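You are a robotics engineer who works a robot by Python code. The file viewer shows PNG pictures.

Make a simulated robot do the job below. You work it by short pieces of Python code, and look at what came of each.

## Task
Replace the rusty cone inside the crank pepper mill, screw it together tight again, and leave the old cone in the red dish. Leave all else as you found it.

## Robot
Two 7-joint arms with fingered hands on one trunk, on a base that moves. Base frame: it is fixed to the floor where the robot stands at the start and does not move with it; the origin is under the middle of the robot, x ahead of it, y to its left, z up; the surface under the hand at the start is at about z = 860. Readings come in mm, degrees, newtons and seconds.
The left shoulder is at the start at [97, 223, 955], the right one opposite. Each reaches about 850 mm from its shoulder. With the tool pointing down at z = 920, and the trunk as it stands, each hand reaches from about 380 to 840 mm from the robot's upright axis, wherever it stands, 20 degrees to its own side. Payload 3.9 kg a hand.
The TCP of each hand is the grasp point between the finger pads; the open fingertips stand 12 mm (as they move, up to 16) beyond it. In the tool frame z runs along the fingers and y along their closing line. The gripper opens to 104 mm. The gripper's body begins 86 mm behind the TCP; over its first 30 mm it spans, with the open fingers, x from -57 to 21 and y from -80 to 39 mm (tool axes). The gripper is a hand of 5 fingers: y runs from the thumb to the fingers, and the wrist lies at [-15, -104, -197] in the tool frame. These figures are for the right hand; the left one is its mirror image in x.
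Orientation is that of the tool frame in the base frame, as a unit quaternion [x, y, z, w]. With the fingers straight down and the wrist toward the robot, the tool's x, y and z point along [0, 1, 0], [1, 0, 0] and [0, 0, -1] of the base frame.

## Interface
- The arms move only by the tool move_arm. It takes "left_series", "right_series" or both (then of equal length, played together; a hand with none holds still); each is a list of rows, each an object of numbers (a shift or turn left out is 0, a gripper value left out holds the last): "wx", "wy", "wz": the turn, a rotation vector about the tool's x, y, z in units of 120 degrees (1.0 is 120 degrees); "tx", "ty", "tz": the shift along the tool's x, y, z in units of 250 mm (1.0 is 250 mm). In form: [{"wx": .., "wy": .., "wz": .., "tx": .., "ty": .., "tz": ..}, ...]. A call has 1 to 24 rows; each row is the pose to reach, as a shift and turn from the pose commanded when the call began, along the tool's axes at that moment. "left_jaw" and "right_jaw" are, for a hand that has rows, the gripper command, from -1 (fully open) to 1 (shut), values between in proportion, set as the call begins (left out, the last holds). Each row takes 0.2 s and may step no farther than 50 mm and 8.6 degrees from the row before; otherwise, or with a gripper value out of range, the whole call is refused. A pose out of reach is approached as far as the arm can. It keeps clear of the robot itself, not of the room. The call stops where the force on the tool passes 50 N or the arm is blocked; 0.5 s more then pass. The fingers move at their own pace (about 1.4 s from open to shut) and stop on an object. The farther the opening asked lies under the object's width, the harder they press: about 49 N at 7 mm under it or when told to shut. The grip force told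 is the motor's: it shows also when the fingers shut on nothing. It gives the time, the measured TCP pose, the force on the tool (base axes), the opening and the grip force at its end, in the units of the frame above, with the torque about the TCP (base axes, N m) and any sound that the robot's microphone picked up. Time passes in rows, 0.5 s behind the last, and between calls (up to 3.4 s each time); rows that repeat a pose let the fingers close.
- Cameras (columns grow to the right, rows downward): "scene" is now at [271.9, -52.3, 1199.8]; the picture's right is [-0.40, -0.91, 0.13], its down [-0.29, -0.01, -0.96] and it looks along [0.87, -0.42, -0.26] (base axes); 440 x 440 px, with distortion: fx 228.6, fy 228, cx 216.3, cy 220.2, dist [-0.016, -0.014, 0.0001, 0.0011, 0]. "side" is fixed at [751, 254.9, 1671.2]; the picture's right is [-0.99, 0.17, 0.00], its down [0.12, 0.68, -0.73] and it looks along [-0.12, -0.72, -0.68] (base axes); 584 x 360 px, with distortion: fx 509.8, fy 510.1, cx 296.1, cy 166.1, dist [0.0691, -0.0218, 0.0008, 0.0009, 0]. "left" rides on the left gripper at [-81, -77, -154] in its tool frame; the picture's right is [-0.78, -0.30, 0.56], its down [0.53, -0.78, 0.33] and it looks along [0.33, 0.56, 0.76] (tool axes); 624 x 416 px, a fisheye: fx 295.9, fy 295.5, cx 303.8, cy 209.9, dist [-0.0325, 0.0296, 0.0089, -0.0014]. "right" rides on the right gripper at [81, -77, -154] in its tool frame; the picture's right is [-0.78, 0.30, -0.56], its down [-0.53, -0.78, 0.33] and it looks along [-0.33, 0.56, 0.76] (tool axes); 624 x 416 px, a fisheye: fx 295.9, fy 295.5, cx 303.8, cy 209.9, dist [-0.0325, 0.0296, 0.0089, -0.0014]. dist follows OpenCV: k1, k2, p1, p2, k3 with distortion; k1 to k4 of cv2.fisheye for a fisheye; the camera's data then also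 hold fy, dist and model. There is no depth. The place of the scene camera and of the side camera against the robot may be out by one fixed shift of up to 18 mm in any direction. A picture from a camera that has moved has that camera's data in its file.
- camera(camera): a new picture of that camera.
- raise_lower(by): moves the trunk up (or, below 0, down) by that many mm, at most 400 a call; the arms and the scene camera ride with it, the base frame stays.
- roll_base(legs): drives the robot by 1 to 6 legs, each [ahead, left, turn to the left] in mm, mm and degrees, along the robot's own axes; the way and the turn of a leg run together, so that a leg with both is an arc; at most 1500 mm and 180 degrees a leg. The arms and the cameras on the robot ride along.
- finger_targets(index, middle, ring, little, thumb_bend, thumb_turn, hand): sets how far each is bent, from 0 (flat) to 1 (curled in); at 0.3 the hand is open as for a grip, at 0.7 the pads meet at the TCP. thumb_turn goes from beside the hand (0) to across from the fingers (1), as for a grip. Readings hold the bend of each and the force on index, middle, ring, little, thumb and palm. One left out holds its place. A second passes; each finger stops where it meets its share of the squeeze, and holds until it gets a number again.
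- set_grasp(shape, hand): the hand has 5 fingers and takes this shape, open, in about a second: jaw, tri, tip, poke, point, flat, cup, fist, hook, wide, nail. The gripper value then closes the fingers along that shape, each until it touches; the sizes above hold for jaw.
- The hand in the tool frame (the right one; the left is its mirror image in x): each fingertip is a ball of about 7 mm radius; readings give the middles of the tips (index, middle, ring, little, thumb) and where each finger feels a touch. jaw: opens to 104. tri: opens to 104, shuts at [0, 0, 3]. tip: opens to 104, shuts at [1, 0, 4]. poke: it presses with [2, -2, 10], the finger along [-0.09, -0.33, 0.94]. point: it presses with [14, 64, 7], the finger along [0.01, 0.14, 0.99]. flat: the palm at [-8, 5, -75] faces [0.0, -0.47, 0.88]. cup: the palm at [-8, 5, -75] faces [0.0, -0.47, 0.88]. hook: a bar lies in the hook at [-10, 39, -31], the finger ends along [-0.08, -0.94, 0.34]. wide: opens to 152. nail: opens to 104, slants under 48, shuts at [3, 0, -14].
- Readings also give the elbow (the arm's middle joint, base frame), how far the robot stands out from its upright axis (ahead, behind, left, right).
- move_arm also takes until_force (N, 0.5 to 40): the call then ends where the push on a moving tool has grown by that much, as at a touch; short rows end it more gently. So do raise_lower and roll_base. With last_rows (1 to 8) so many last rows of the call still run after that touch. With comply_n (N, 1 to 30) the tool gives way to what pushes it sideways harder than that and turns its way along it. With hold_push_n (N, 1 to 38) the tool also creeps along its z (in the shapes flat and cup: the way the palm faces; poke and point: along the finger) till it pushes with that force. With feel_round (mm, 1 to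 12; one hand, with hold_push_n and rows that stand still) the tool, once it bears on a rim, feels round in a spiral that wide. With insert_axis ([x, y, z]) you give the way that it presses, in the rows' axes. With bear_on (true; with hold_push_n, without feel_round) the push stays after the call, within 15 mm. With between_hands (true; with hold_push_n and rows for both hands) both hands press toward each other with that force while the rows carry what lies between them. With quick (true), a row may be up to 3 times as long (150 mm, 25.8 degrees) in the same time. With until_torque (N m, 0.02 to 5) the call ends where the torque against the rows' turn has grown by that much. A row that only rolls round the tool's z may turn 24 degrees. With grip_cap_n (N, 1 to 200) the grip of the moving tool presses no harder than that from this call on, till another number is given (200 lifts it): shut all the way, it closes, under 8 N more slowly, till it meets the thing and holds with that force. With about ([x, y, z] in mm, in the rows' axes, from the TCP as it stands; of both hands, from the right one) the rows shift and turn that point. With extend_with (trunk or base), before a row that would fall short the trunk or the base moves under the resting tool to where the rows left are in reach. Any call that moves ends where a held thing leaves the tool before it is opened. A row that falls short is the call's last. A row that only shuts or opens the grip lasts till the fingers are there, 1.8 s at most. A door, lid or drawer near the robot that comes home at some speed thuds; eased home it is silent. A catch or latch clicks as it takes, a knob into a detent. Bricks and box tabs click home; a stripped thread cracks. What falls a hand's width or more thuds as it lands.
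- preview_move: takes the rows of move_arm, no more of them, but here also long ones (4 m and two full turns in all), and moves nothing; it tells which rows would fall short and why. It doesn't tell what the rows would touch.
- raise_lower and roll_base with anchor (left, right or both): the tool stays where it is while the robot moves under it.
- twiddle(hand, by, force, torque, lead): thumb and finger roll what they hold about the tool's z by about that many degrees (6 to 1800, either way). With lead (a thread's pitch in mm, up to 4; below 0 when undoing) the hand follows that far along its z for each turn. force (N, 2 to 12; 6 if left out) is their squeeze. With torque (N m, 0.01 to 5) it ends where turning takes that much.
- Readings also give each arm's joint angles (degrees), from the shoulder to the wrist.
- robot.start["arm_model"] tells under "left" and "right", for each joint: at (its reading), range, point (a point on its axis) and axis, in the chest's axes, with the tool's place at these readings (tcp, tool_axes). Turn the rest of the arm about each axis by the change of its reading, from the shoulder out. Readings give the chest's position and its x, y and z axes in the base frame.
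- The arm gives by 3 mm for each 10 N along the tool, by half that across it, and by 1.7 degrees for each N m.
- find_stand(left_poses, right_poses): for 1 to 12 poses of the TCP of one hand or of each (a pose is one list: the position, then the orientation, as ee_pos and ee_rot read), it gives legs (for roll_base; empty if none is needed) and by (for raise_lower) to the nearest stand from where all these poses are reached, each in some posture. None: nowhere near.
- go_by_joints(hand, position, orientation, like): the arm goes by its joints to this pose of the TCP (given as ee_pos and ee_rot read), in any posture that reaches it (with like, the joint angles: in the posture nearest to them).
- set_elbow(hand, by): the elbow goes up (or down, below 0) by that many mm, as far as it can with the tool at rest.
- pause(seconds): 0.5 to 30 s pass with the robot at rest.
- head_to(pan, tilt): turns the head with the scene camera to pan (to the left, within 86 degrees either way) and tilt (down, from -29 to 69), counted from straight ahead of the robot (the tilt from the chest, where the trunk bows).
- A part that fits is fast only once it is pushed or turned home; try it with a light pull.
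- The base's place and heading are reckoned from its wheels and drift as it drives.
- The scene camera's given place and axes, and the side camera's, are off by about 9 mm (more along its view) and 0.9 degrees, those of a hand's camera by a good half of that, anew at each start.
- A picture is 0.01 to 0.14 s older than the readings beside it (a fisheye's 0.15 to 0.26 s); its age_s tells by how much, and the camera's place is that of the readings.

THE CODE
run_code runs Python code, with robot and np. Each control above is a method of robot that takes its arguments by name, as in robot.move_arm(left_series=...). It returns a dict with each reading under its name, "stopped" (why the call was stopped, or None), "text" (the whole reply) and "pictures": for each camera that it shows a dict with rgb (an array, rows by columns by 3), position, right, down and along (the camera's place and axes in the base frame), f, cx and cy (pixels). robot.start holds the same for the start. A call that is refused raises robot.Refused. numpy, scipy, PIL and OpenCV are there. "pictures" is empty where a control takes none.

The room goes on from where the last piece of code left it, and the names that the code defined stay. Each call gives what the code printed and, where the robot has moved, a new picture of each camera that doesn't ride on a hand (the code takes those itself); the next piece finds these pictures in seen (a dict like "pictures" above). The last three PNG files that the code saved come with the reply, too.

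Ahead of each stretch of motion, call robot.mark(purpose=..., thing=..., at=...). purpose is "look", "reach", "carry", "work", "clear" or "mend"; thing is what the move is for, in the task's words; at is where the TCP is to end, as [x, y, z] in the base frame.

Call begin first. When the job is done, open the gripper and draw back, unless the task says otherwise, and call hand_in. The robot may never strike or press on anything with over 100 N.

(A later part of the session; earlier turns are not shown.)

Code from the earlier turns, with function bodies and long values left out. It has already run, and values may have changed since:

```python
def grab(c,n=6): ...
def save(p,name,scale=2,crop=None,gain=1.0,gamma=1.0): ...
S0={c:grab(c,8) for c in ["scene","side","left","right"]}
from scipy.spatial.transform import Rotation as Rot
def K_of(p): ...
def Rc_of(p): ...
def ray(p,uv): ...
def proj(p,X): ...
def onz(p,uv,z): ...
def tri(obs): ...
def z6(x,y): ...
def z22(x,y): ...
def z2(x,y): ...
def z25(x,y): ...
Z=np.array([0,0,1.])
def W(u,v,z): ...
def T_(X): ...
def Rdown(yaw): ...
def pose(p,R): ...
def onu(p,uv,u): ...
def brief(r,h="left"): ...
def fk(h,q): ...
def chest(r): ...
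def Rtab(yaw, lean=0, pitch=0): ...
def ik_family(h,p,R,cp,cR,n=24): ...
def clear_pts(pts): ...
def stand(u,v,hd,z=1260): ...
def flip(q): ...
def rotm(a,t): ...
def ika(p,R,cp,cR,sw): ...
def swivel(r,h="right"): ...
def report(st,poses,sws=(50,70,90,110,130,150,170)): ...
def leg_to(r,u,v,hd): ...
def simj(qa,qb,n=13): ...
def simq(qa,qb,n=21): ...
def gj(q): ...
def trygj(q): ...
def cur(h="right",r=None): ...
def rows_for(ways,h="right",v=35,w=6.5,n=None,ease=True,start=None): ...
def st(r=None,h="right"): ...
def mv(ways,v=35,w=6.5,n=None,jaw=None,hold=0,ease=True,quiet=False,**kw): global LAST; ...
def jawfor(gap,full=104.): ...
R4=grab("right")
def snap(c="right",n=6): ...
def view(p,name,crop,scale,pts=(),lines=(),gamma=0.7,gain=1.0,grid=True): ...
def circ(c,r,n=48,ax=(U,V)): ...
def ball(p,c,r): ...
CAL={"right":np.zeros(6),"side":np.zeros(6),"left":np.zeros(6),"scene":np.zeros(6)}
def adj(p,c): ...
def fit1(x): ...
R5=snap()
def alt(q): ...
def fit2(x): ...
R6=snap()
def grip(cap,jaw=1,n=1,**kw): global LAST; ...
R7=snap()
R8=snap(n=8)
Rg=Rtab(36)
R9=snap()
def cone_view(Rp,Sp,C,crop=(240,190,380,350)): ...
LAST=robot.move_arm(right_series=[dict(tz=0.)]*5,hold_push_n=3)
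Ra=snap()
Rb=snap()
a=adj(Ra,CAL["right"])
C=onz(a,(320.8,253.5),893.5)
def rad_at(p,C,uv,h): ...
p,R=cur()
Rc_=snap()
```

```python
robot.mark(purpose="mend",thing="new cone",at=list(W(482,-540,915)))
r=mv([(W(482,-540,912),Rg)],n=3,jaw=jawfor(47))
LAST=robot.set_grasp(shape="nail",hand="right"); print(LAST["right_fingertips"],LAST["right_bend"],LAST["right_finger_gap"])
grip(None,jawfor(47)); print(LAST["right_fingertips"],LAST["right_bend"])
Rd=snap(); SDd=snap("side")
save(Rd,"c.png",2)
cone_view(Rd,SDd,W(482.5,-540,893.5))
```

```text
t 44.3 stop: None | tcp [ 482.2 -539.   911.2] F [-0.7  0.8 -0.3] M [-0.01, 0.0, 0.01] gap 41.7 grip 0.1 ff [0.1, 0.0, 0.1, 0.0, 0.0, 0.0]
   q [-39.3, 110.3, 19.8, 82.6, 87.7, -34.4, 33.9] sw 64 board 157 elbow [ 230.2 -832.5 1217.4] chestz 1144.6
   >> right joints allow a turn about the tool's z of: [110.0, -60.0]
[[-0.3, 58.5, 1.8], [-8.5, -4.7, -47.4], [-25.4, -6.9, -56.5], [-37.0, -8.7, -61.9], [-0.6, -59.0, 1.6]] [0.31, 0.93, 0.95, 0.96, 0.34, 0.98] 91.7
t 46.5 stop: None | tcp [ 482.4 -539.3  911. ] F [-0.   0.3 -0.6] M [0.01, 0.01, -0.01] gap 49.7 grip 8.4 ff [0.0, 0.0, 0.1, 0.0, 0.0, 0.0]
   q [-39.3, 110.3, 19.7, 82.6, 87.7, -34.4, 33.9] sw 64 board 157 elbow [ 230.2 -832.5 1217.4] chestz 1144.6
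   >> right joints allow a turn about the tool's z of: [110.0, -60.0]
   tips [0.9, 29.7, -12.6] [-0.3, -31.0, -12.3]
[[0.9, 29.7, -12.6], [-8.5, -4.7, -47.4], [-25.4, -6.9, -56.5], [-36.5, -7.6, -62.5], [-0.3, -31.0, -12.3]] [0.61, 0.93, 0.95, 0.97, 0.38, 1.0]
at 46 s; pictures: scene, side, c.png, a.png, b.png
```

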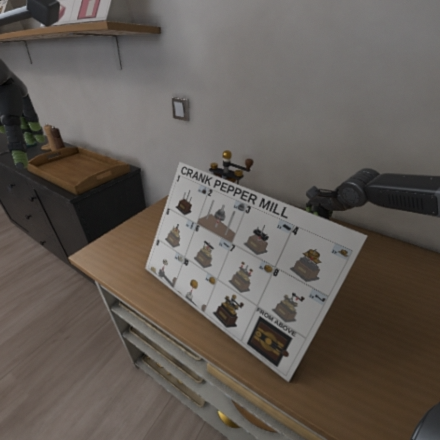

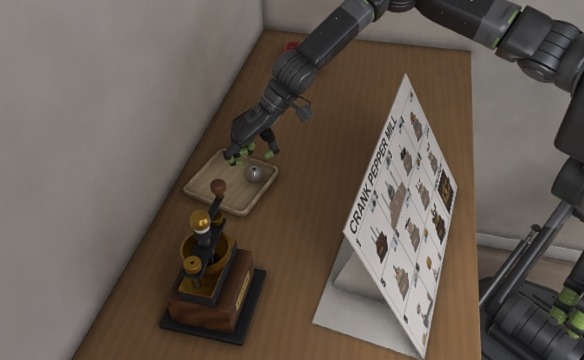

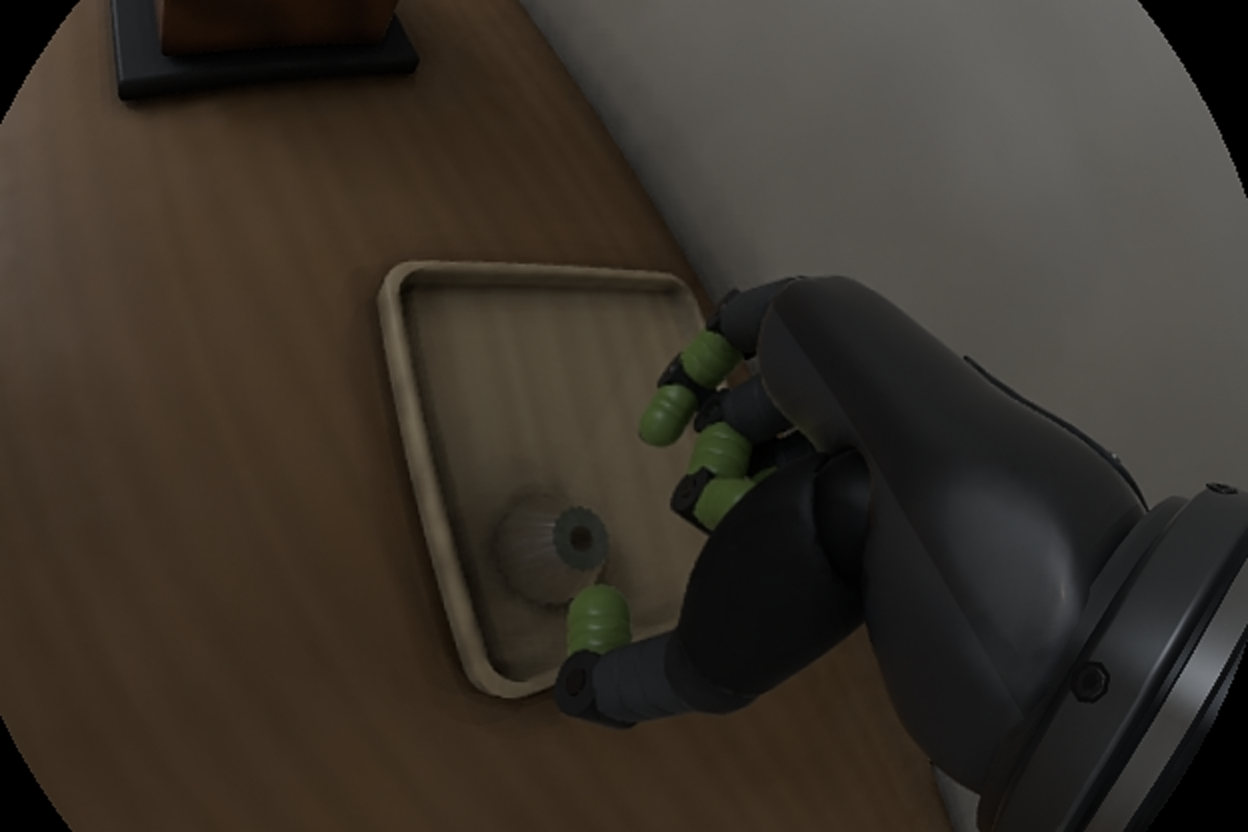

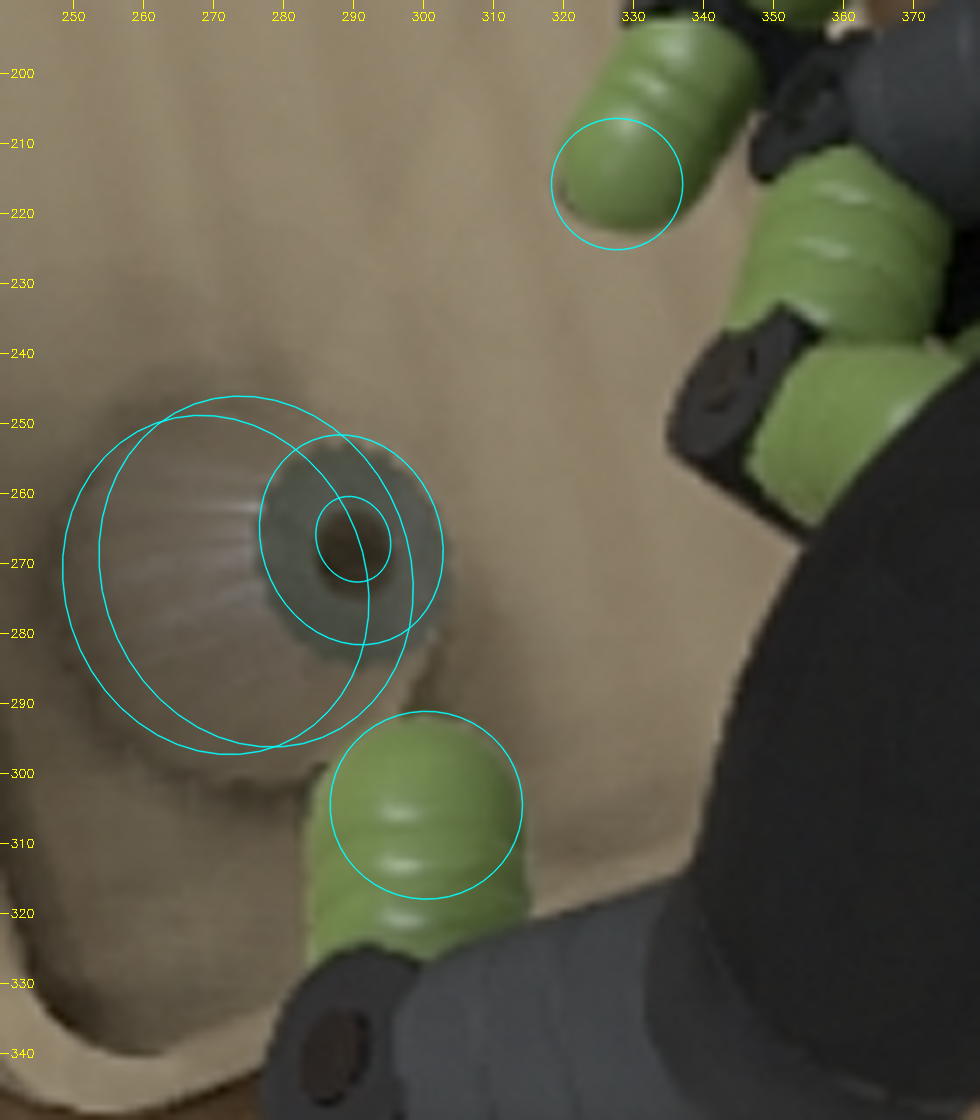

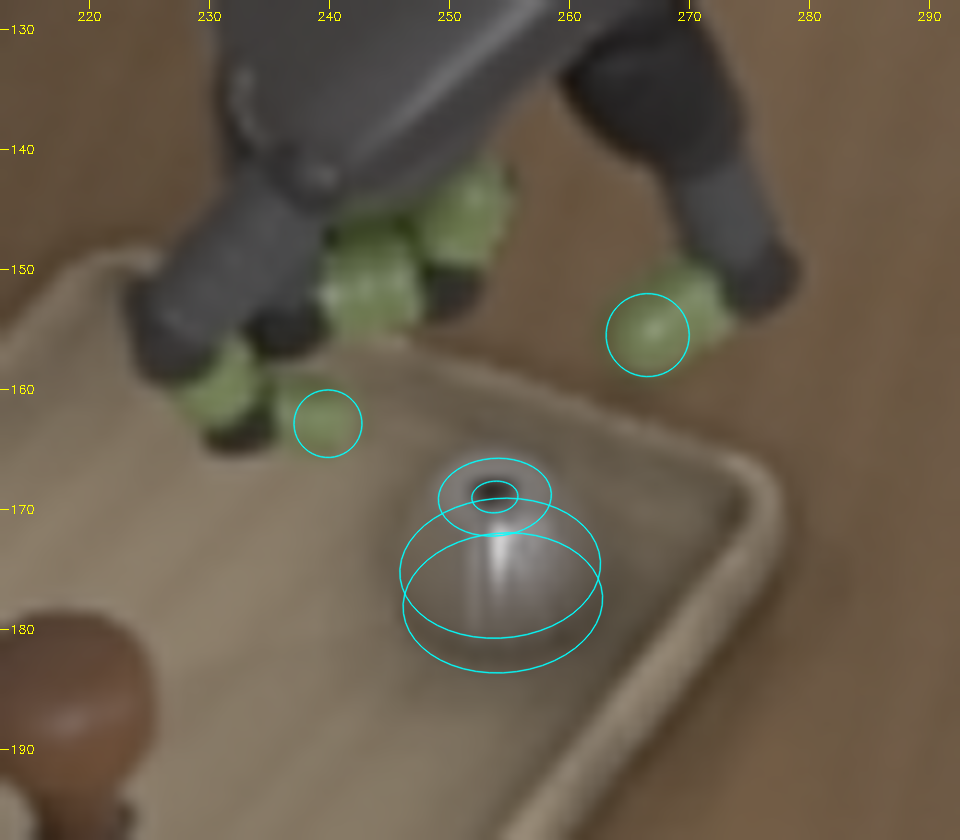

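```python
a=adj(Rd,CAL["right"]); C=onz(a,(290,268.6),893.5); print(T_(C))
C=(C+W(482.5,-540,893.5))/2+0.25*(C-W(482.5,-540,893.5))
robot.mark(purpose="mend",thing="new cone",at=list(C-Z*16))
LAST=robot.set_grasp(shape="tip",hand="right")
r=mv([(C+Z*14,Rg)],n=4,ease=False,jaw=jawfor(46),grip_cap_n=12)
r=mv([(C-Z*13.5,Rg)],n=4)
LAST=robot.move_arm(right_series=[dict(tz=0.)]*5,hold_push_n=2); st()
grip(12,n=9,hold_push_n=2)
Ra=snap(); view(Ra,"a.png",(255,210,355,320),9,gamma=0.8,gain=1.6)
```

```text
[ 481.7 -541.2  893.5]
t 48.7 stop: None | tcp [ 482.  -540.7  906.3] F [ 0.1  0.9 -0.5] M [-0.01, -0.03, 0.02] gap 46.6 grip 3.0 ff [0.0, 0.1, 0.0, 0.0, 0.0, 0.0]
   q [-39.6, 109.8, 19.7, 82.6, 87.8, -33.9, 33.0] sw 64 board 158 elbow [ 229.9 -837.2 1213.3] chestz 1144.6
   >> right joints allow a turn about the tool's z of: [110.0, -60.0]
t 49.9 stop: None | tcp [ 484.6 -541.3  880.3] F [-0.3  0.3  0. ] M [0.02, 0.01, -0.05] gap 46.9 grip 0.1 ff [0.0, 0.0, 0.0, 0.0, 0.0, 0.1]
   q [-44.4, 110.9, 19.6, 81.6, 86.8, -29.7, 35.9] sw 60 board 156 elbow [ 232.4 -830.7 1209.2] chestz 1144.6
   >> right joints allow a turn about the tool's z of: [100.0, 0.0]
t 51.1 stop: None | tcp [ 482.7 -542.5  878.5] F [-0.5 -0.4  2.6] M [-0.01, -0.08, -0.02] gap 47.2 grip 0.1 ff [2.8, 0.0, 0.1, 0.1, 0.1, 0.1]
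   q [-44.9, 111.0, 19.6, 81.6, 86.4, -29.1, 36.4] sw 60 board 155 elbow [ 234.4 -825.1 1209.9] chestz 1144.7
   >> right_touch: [[3.0, 31.1, 12.7], -, -, -, -]
   >> right joints allow a turn about the tool's z of: [100.0, 0.0]
t 53.2 stop: None | tcp [ 482.4 -542.9  878.8] F [0.7 1.2 2.1] M [0.02, -0.05, 0.01] gap 33.5 grip 11.9 ff [12.2, 0.0, 0.1, 0.1, 10.5, 0.0]
   q [-44.8, 110.9, 19.5, 81.6, 86.5, -29.2, 36.3] sw 60 board 156 elbow [ 228.7 -825.2 1210.3] chestz 1144.6
   >> right_touch: [[0.2, 19.9, 5.8], -, -, -, [-0.6, -19.3, 2.7]]
   >> right joints allow a turn about the tool's z of: [100.0, 0.0]
   tips [-0.6, 23.3, 3.7] [-0.1, -23.5, 3.0]
at 53 s; pictures: scene, side, a.png
```

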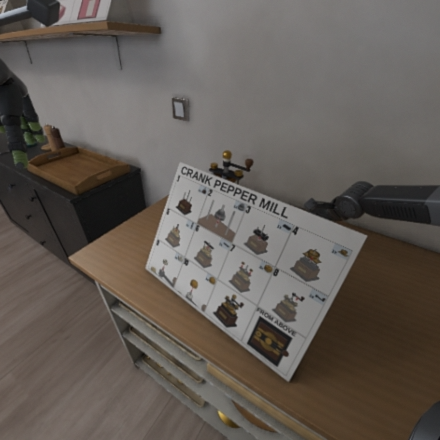

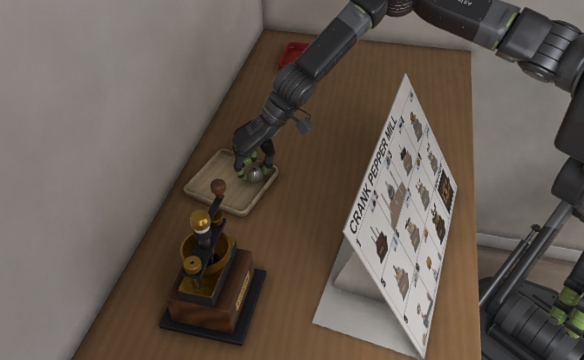

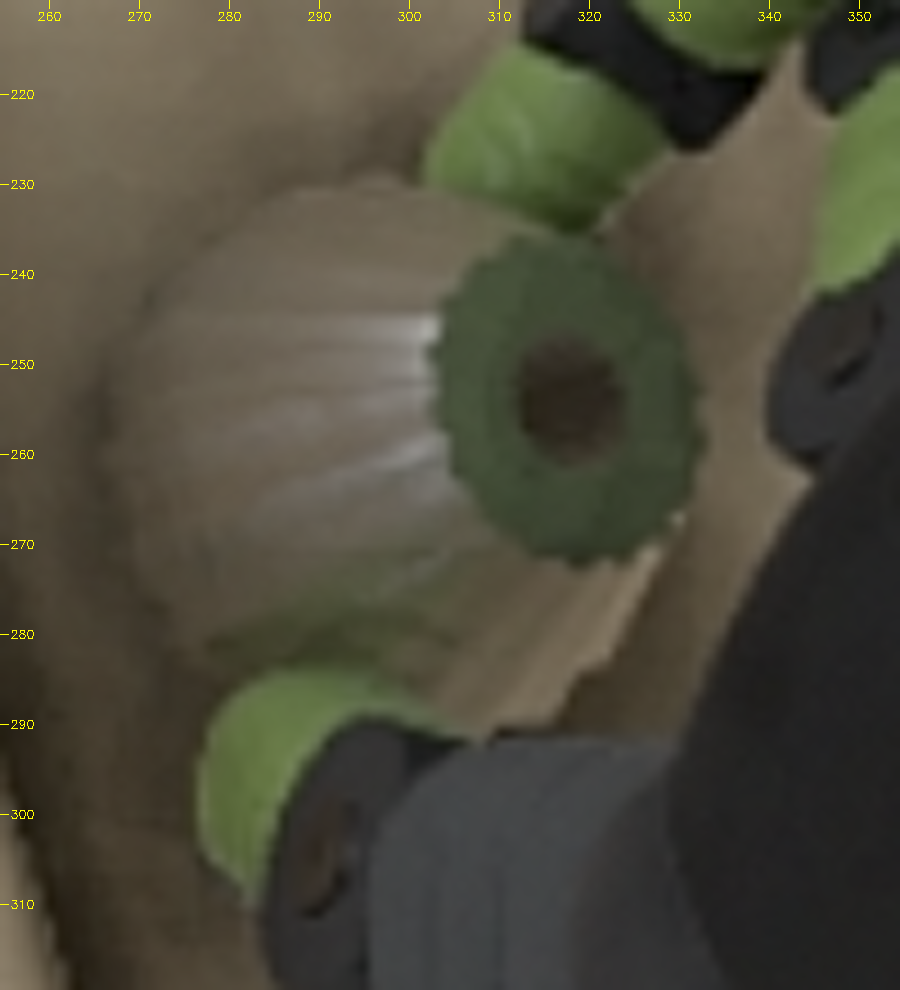

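```python
def blob(p,c,rad=9,dark=True):
    a=np.asarray(p["rgb"],np.float32).mean(2); c=np.array(c,float)
    for it in range(5):
        yy,xx=np.mgrid[:a.shape[0],:a.shape[1]]; m=np.hypot(xx-c[0],yy-c[1])<rad; v=a[m]
        lo,hi=np.percentile(v,8),np.percentile(v,85); w=np.clip((hi-v)/(hi-lo)*2-0.5,0,1) if dark else np.clip((v-lo)/(hi-lo)*2-0.5,0,1)
        c=np.array([(xx[m]*w).sum(),(yy[m]*w).sum()])/w.sum()
    return c
print(blob(Ra,(318,254),11))
p,R=cur(); r=mv([(p+Z*6,None)],n=3,ease=False,hold=2)
Rb=snap(n=3); print(Rb["t"],blob(Rb,(318,254),11))
LAST=robot.pause(seconds=1.0); st()
Rc_=snap(n=3); print(Rc_["t"],blob(Rc_,(318,254),11))
view(Rc_,"a.png",(255,210,355,320),9,gamma=0.8,gain=1.6)
```

```text
[317.7 254.2]
t 54.4 stop: None | tcp [ 484.2 -542.3  882. ] F [-0.2  0.5 -0.9] M [-0.02, -0.01, 0.0] gap 32.8 grip 12.0 ff [10.2, 0.0, 0.1, 0.1, 9.8, 0.0]
   q [-43.9, 110.7, 19.6, 81.5, 87.2, -30.2, 35.2] sw 60 board 156 elbow [ 229.6 -829.1 1209.3] chestz 1144.0
   >> right_touch: [[0.3, 19.4, 4.1], -, -, -, [-0.1, -18.9, 4.3]]
   >> right joints allow a turn about the tool's z of: [100.0, 0.0]
54.4 [316.5 255.4]
t 55.4 stop: None | tcp [ 484.2 -542.3  882.2] F [-0.2  0.2 -0.8] M [0.01, -0.01, 0.01] gap 32.8 grip 12.1 ff [10.2, 0.1, 0.1, 0.0, 9.8, 0.0]
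   q [-43.9, 110.7, 19.6, 81.5, 87.2, -30.2, 35.2] sw 60 board 156 elbow [ 229.6 -829.1 1209.3] chestz 1144.0
   >> right_touch: [[0.3, 18.9, 3.7], -, -, -, [0.4, -18.7, 4.3]]
55.4 [316.6 255.5]
at 55 s; pictures: scene, side, a.png
```

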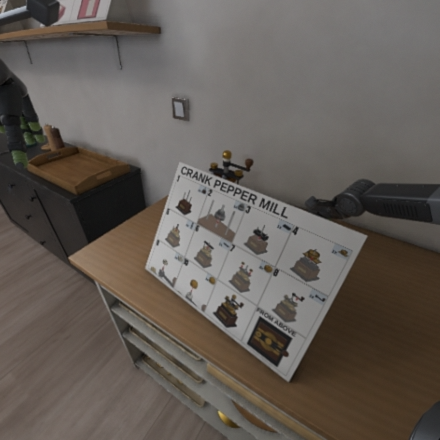

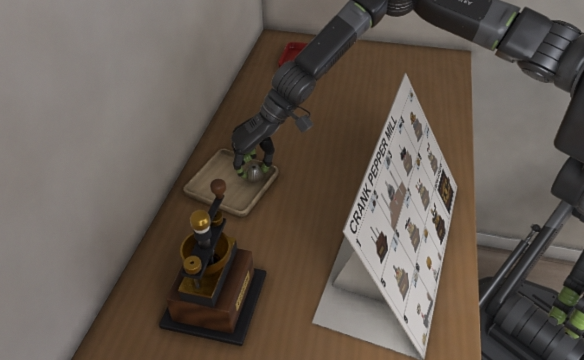

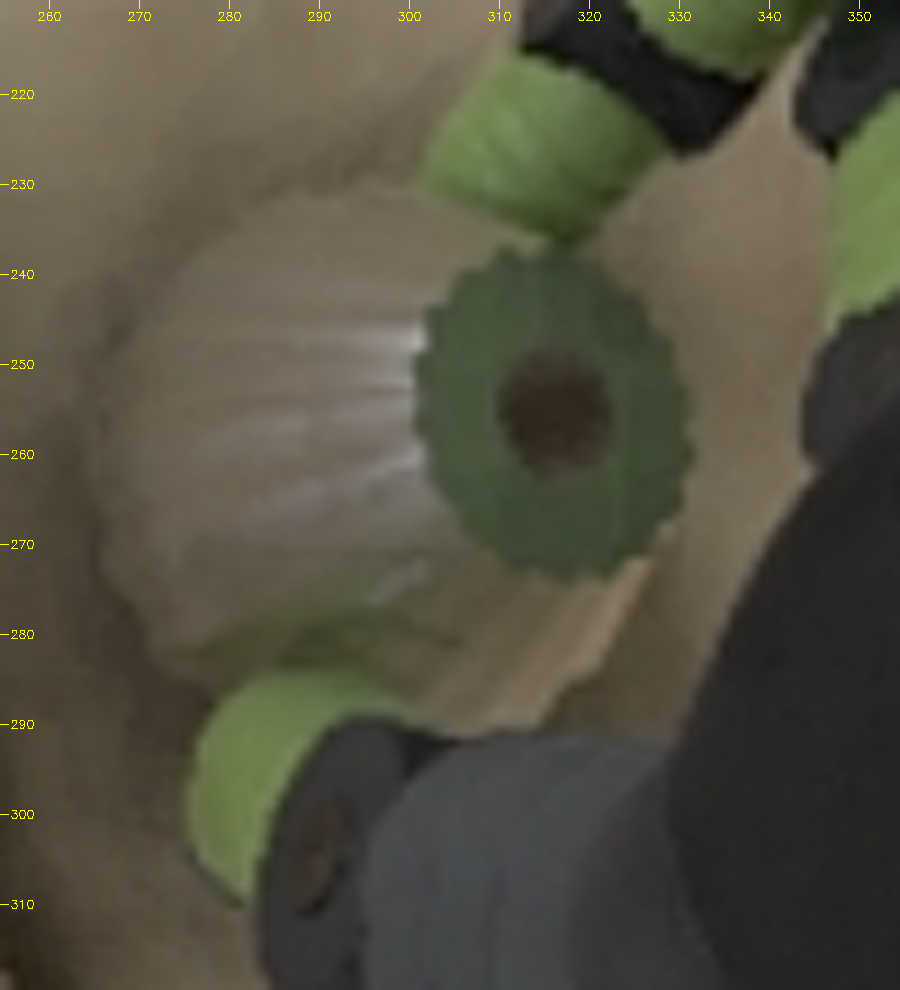

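```python
robot.mark(purpose="mend",thing="new cone",at=list(W(525,-516,879)))
r=mv([(W(524,-517,882.5),Rg)],v=9)
Rb=snap(n=3); print(Rb["t"],blob(Rb,(318,254),11))
if r["stopped"] is None:
    r=mv([(W(524,-517,875),Rg)],n=4,ease=False,until_force=1.5)
    Rb=snap(n=3); print(Rb["t"],blob(Rb,(318,254),11))
```

```text
t 57.1 stop: None | tcp [ 524.1 -517.3  883.5] F [-0.3  0.2 -1.9] M [-0.02, 0.02, -0.01] gap 32.8 grip 11.6 ff [10.2, 0.0, 0.0, 0.0, 9.7, 0.0]
   q [-57.5, 117.4, 29.2, 66.9, 104.0, -29.1, 21.0] sw 56 board 148 elbow [ 246.3 -778.3 1205.2] chestz 1144.0
   >> right_touch: [[0.0, 19.2, 4.3], -, -, -, [-0.6, -20.1, 4.0]]
   >> right joints allow a turn about the tool's z of: [70.0, -10.0]
57.1 [322.2 253.6]
t 58.5 stop: stopped in row 4 (right hand): the force on the tool changed by as much as was asked; the commanded pose now lies on the row's line, as far along as the tool got | tcp [ 523.7 -515.9  878.7] F [-0.4  0.4 -1.4] M [0.02, 0.02, 0.01] gap 32.8 grip 11.9 ff [10.4, 0.0, 0.0, 0.0, 10.2, 0.0]
   q [-58.6, 117.9, 29.4, 66.5, 104.2, -28.6, 20.6] sw 55 board 145 elbow [ 243.9 -778.  1201.7] chestz 1144.0
   >> right_touch: [[-0.1, 19.6, 4.1], -, -, -, [0.2, -19.6, 4.0]]
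   >> right joints allow a turn about the tool's z of: [70.0, 0.0]
   >> stopped in row 4 (right hand): the force on the tool changed by as much as was asked; the commanded pose now lies on the row's line, as far along as the tool got
58.5 [322.2 253.2]
at 59 s; pictures: scene, side
```

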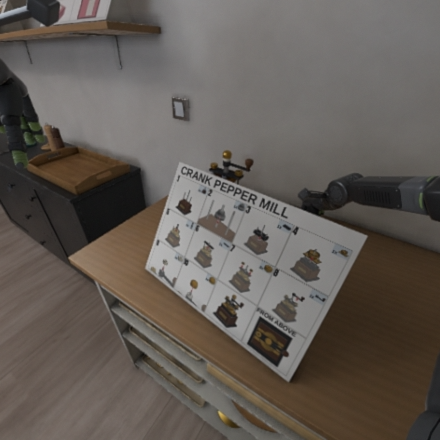

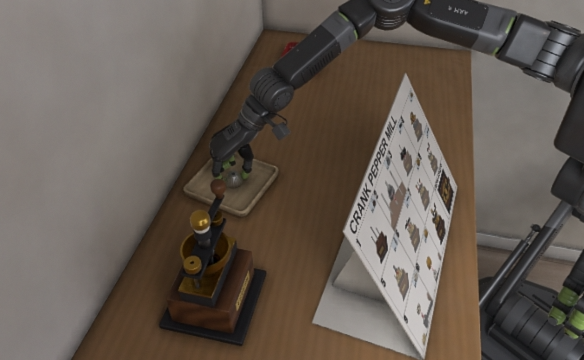

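```python
Re=snap(n=8)
view(Rc_,"a.png",(255,210,355,320),8,gamma=0.9,gain=2); view(Re,"b.png",(255,210,355,320),8,gamma=0.9,gain=2)
print(LAST["right_fingertips"])
```

```text
[[-0.6, 23.3, 3.7], [-8.5, -2.9, -58.0], [-25.2, -4.9, -65.2], [-37.2, -5.8, -70.6], [-0.1, -24.8, 3.3]]
at 59 s; pictures: a.png, b.png
```

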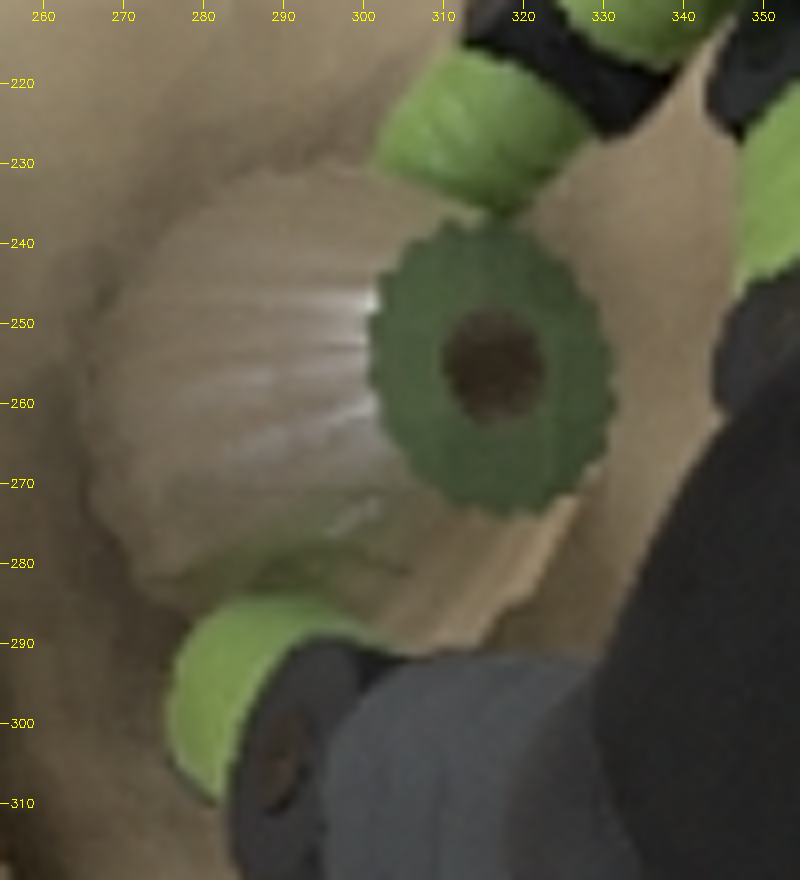

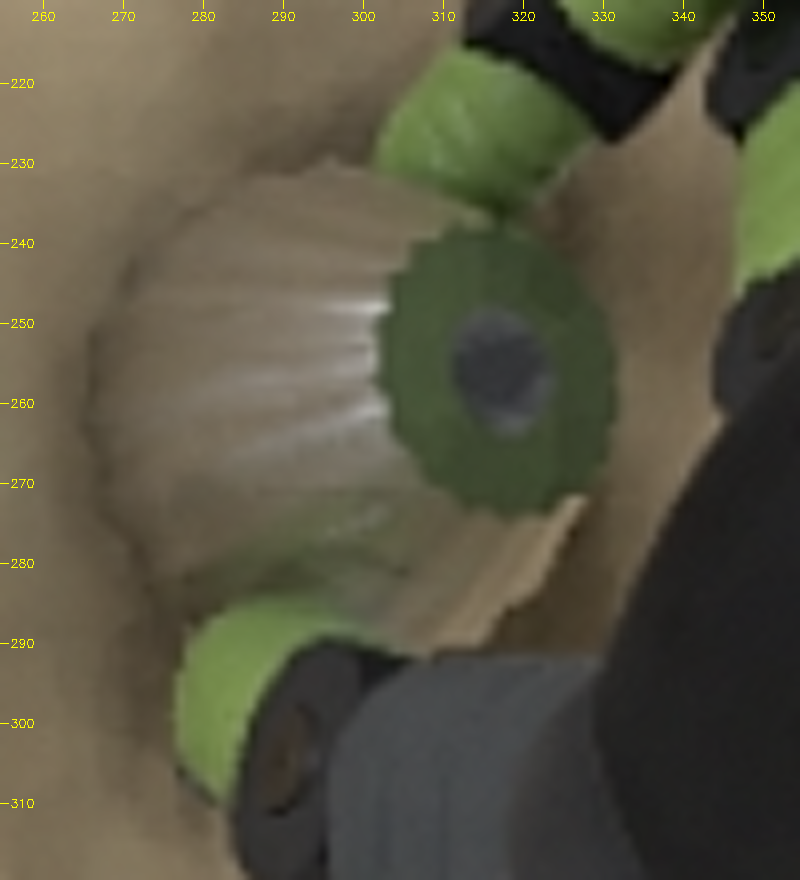

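```python
C=W(523.9,-516.6,893.5)
robot.mark(purpose="mend",thing="new cone",at=list(C-Z*24))
grip(None,jawfor(48))
r=mv([(C+Z*6,Rg)],n=3)
LAST=robot.set_grasp(shape="nail",hand="right")
grip(12,jawfor(47),n=1); print(LAST["right_fingertips"])
Rd=snap(); SDd=snap("side"); cone_view(Rd,SDd,C)
print(robot.preview_move(right_series=rows_for([(C-Z*36,Rg)],v=10))["text"].split("\n")[0])
```

```text
t 60.0 stop: None | tcp [ 523.7 -516.4  878.8] F [ 1.  -0.1  0.1] M [0.0, 0.02, 0.02] gap 47.6 grip 0.1 ff [0.0, 0.0, 0.0, 0.1, 0.0, 0.0]
   q [-58.5, 117.7, 29.4, 66.6, 104.1, -28.5, 20.6] sw 55 board 146 elbow [ 243.7 -776.  1200.2] chestz 1144.0
   >> right joints allow a turn about the tool's z of: [70.0, 0.0]
   tips [-0.1, 31.8, 3.4] [0.1, -32.0, 3.0]
t 61.0 stop: None | tcp [ 523.  -514.   899.2] F [-0.1  0.5 -0.3] M [0.0, 0.01, 0.0] gap 47.9 grip 0.0 ff [0.1, 0.0, 0.1, 0.0, 0.0, 0.0]
   q [-55.2, 117.2, 29.3, 67.3, 103.9, -31.4, 20.7] sw 58 board 150 elbow [ 242.6 -781.8 1209.9] chestz 1144.0
   >> right joints allow a turn about the tool's z of: [80.0, -30.0]
t 63.9 stop: None | tcp [ 523.1 -514.3  898.9] F [0.7 0.1 0.3] M [0.0, 0.01, 0.0] gap 42.1 grip 0.1 ff [0.0, 0.0, 0.0, 0.1, 0.1, 0.1]
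   q [-55.2, 117.2, 29.3, 67.2, 103.9, -31.4, 20.6] sw 58 board 150 elbow [ 242.6 -781.8 1209.9] chestz 1144.0
   >> right joints allow a turn about the tool's z of: [80.0, -30.0]
   tips [1.6, 28.2, -12.5] [0.7, -27.8, -14.1]
[[1.6, 28.2, -12.5], [-9.0, -3.7, -48.2], [-24.9, -6.8, -56.6], [-36.0, -8.1, -62.7], [0.7, -27.8, -14.1]]
every row is in reach
at 64 s; pictures: scene, side, a.png, b.png
```

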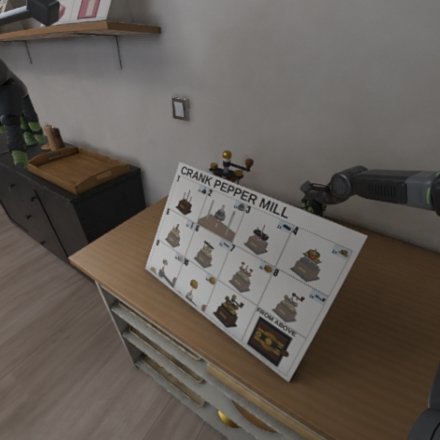

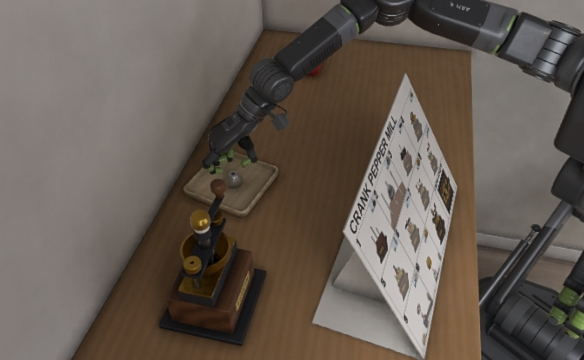

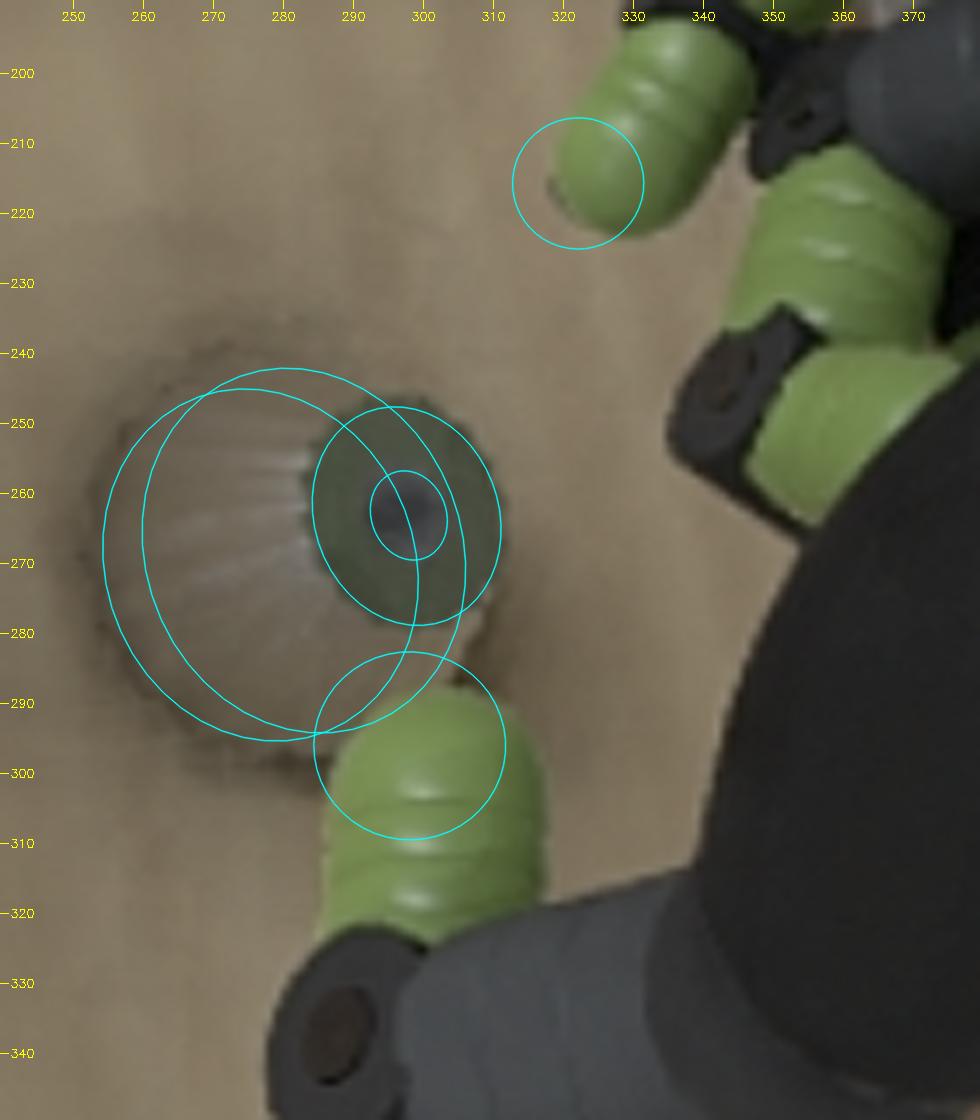

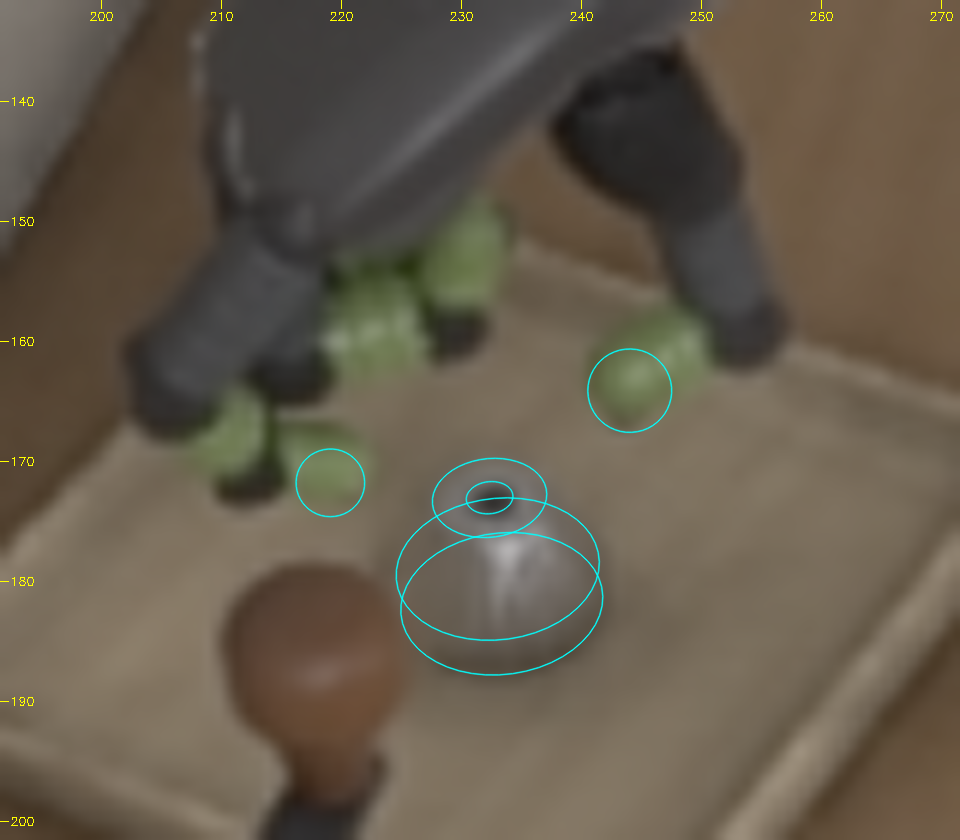

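```python
for n_,p_ in dict(R4=R4,R5=R5,R6=R6,R7=R7,R8=R8,R9=R9,Ra=Ra,Rc=Rc_,Re=Re,Rd=Rd).items():
    M=p_["R"].T@Rc_of(p_); M0=R4["R"].T@Rc_of(R4)
    print(n_,p_["R"].T@(p_["position"]-p_["tcp"]),np.round(Rot.from_matrix(M@M0.T).as_rotvec(degrees=True),2).tolist())
r=mv([(C-Z*12,Rg)],n=4,jaw=jawfor(53)); print(LAST["right_fingertips"])
Rd=snap(); SDd=snap("side"); cone_view(Rd,SDd,C)
```

```text
R4 [  81.6  -77.1 -153.9] [0.0, 0.0, 0.0]
R5 [  82.2  -74.7 -153.8] [0.07, -0.02, 0.17]
R6 [  82.6  -76.9 -153.7] [-0.0, -0.0, 0.09]
R7 [  80.3  -75.1 -153.7] [-0.13, 0.1, 0.18]
R8 [  81.9  -77.3 -155.2] [-0.06, -0.14, -0.03]
R9 [  81.9  -78.2 -152.3] [-0.07, -0.06, 0.08]
Ra [  82.2  -75.8 -153.9] [-0.04, 0.02, 0.25]
Rc [  80.1  -76.4 -154.7] [0.09, -0.16, 0.12]
Re [  82.1  -77.5 -154.5] [0.05, -0.06, -0.11]
Rd [  79.7  -77.4 -155.5] [-0.11, 0.04, 0.13]
t 65.0 stop: None | tcp [ 524.6 -518.3  882.4] F [ 0.2 -0.5  0.4] M [0.0, 0.02, 0.0] gap 52.9 grip 0.1 ff [0.0, 0.1, 0.1, 0.1, 0.0, 0.0]
   q [-57.9, 117.2, 29.4, 66.7, 103.9, -28.6, 20.9] sw 56 board 148 elbow [ 243.8 -782.2 1202.6] chestz 1144.0
   >> right joints allow a turn about the tool's z of: [70.0, 0.0]
[[0.1, 33.1, -9.7], [-8.3, -3.7, -47.2], [-24.2, -6.6, -54.7], [-35.2, -8.2, -62.7], [-0.2, -34.3, -10.8]]
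at 65 s; pictures: scene, side, a.png, b.png
```

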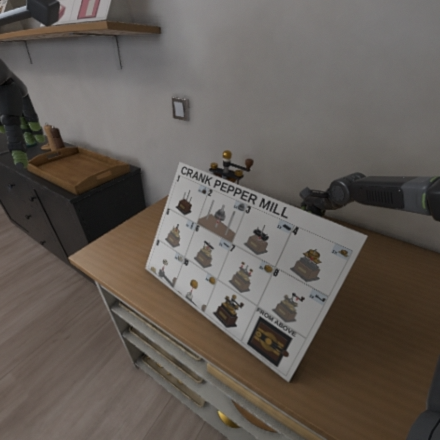

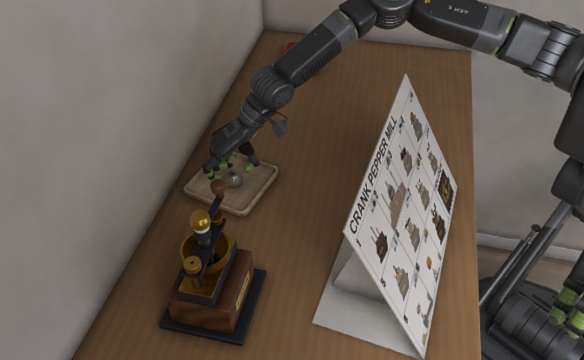

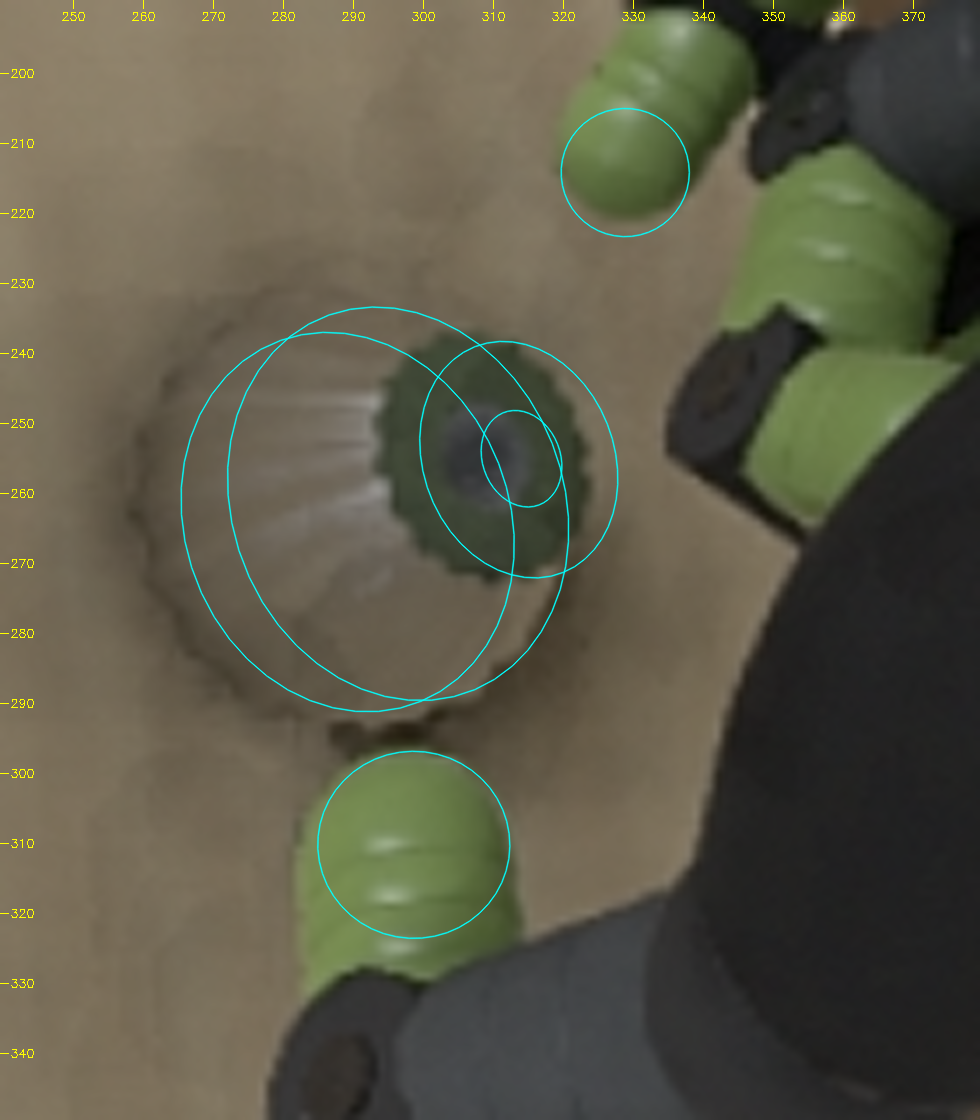

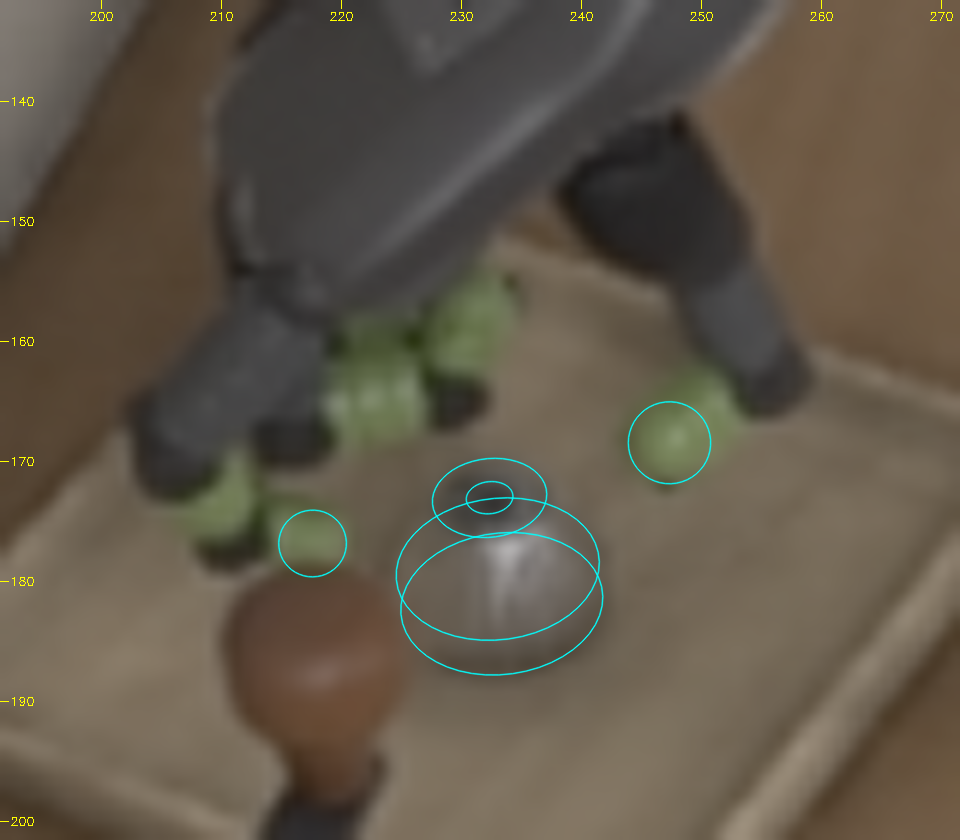

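```python
CMD=[cur()[0],Rg.copy()]
def ortho(R):
    u,s,vt=np.linalg.svd(R); return u@vt
def fuse(r,pred,free_dirs=(),reset=False,gain=0.2):
    global CMD
    pm,Rm=cur("right",r); F=np.array(r["right_ft_force"],float)
    if np.linalg.norm(F)>2: 
        Ft=Rm.T@F; pm=pm-Rm@(Ft*np.array([.15,.15,.3]))
    if reset or np.linalg.norm(pm-pred[0])>8 and not len(free_dirs): CMD=[pm,Rm]; return
    p=pred[0].copy()
    for d in free_dirs:
        d=d/np.linalg.norm(d); p=p+d*((pm-p)@d)
    p=p+gain*(pm-p); e=Rot.from_matrix(Rm@pred[1].T).as_rotvec()
    CMD=[p,Rm if np.degrees(np.linalg.norm(e))>2.5 else ortho(Rot.from_rotvec(e*gain).as_matrix()@pred[1])]
def mv(ways,v=35,w=6.5,n=None,jaw=None,hold=0,ease=True,quiet=False,gain=0.2,**kw):
    global LAST
    p0,R0=CMD; rows=rows_for(ways,"right",v,w,n,ease,start=(p0,R0)); rows+= [rows[-1]]*hold
    a=dict(right_series=rows,**kw)
    if jaw is not None: a["right_jaw"]=float(jaw)
    r=robot.move_arm(**a); LAST=r
    pe=np.array(ways[-1][0],float); Re_=R0
    for _,R in ways:
        if R is not None: Re_=R
    free=[]; reset=False
    if r["stopped"] or "out of reach" in r["text"]:
        if r["stopped"] and "row's line" in r["stopped"] and len(ways)==1 and np.linalg.norm(pe-p0)>0.1: free=[pe-p0]
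        else: reset=True
    if "hold_push_n" in kw:
        free.append(R0@np.array(kw.get("insert_axis",[0,0,1.]),float))
        if "feel_round" in kw: reset=True
    if "comply_n" in kw: reset=True
    fuse(r,(pe,Re_),free,reset,gain)
    if not quiet: st(r)
    return r
def rel(d,R=None,**kw): return mv([(CMD[0]+np.array(d,float),R)],gain=0,**kw)
def grip(cap,jaw=1,n=1,**kw):
    r=mv([(CMD[0],None)],n=n,ease=False,jaw=jaw,gain=0,**({"grip_cap_n":cap} if cap else {}),**kw); print("   tips",LAST["right_fingertips"][0],LAST["right_fingertips"][4]); return r
r=rel(Rg[:,0]*2.3-Z*14,n=4,jaw=jawfor(49))
r=grip(None,None,n=7,hold_push_n=3)
Ra=snap(); view(Ra,"a.png",(255,190,375,340),7,gamma=0.8,gain=1.6)
```

```text
t 66.3 stop: None | tcp [ 522.8 -516.5  867.7] F [-0.3 -0.7  0.4] M [0.01, 0.02, -0.01] gap 49.8 grip 0.1 ff [0.0, 0.8, 0.1, 0.0, 0.1, 0.1]
   q [-59.7, 117.7, 29.0, 66.9, 103.4, -26.4, 22.3] sw 54 board 145 elbow [ 243.4 -781.9 1197.7] chestz 1144.0
   >> right_touch: [-, [-9.6, 6.0, -24.1], -, -, -]
   >> right joints allow a turn about the tool's z of: [0.0, 0.0]
t 67.8 stop: None | tcp [ 522.9 -516.9  867.9] F [-1.  -0.3  3.3] M [-0.02, -0.04, -0.01] gap 49.1 grip 0.1 ff [0.1, 3.7, 0.0, 0.0, 0.0, 0.0]
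   q [-59.8, 117.6, 29.0, 66.8, 103.4, -26.3, 22.3] sw 54 board 146 elbow [ 243.4 -781.9 1197.7] chestz 1144.8
   >> right_touch: [-, [-9.1, 4.2, -23.6], -, -, -]
   >> right joints allow a turn about the tool's z of: [0.0, 0.0]
   tips [0.3, 32.3, -13.3] [-0.6, -32.7, -12.4]
at 68 s; pictures: scene, side, a.png
```

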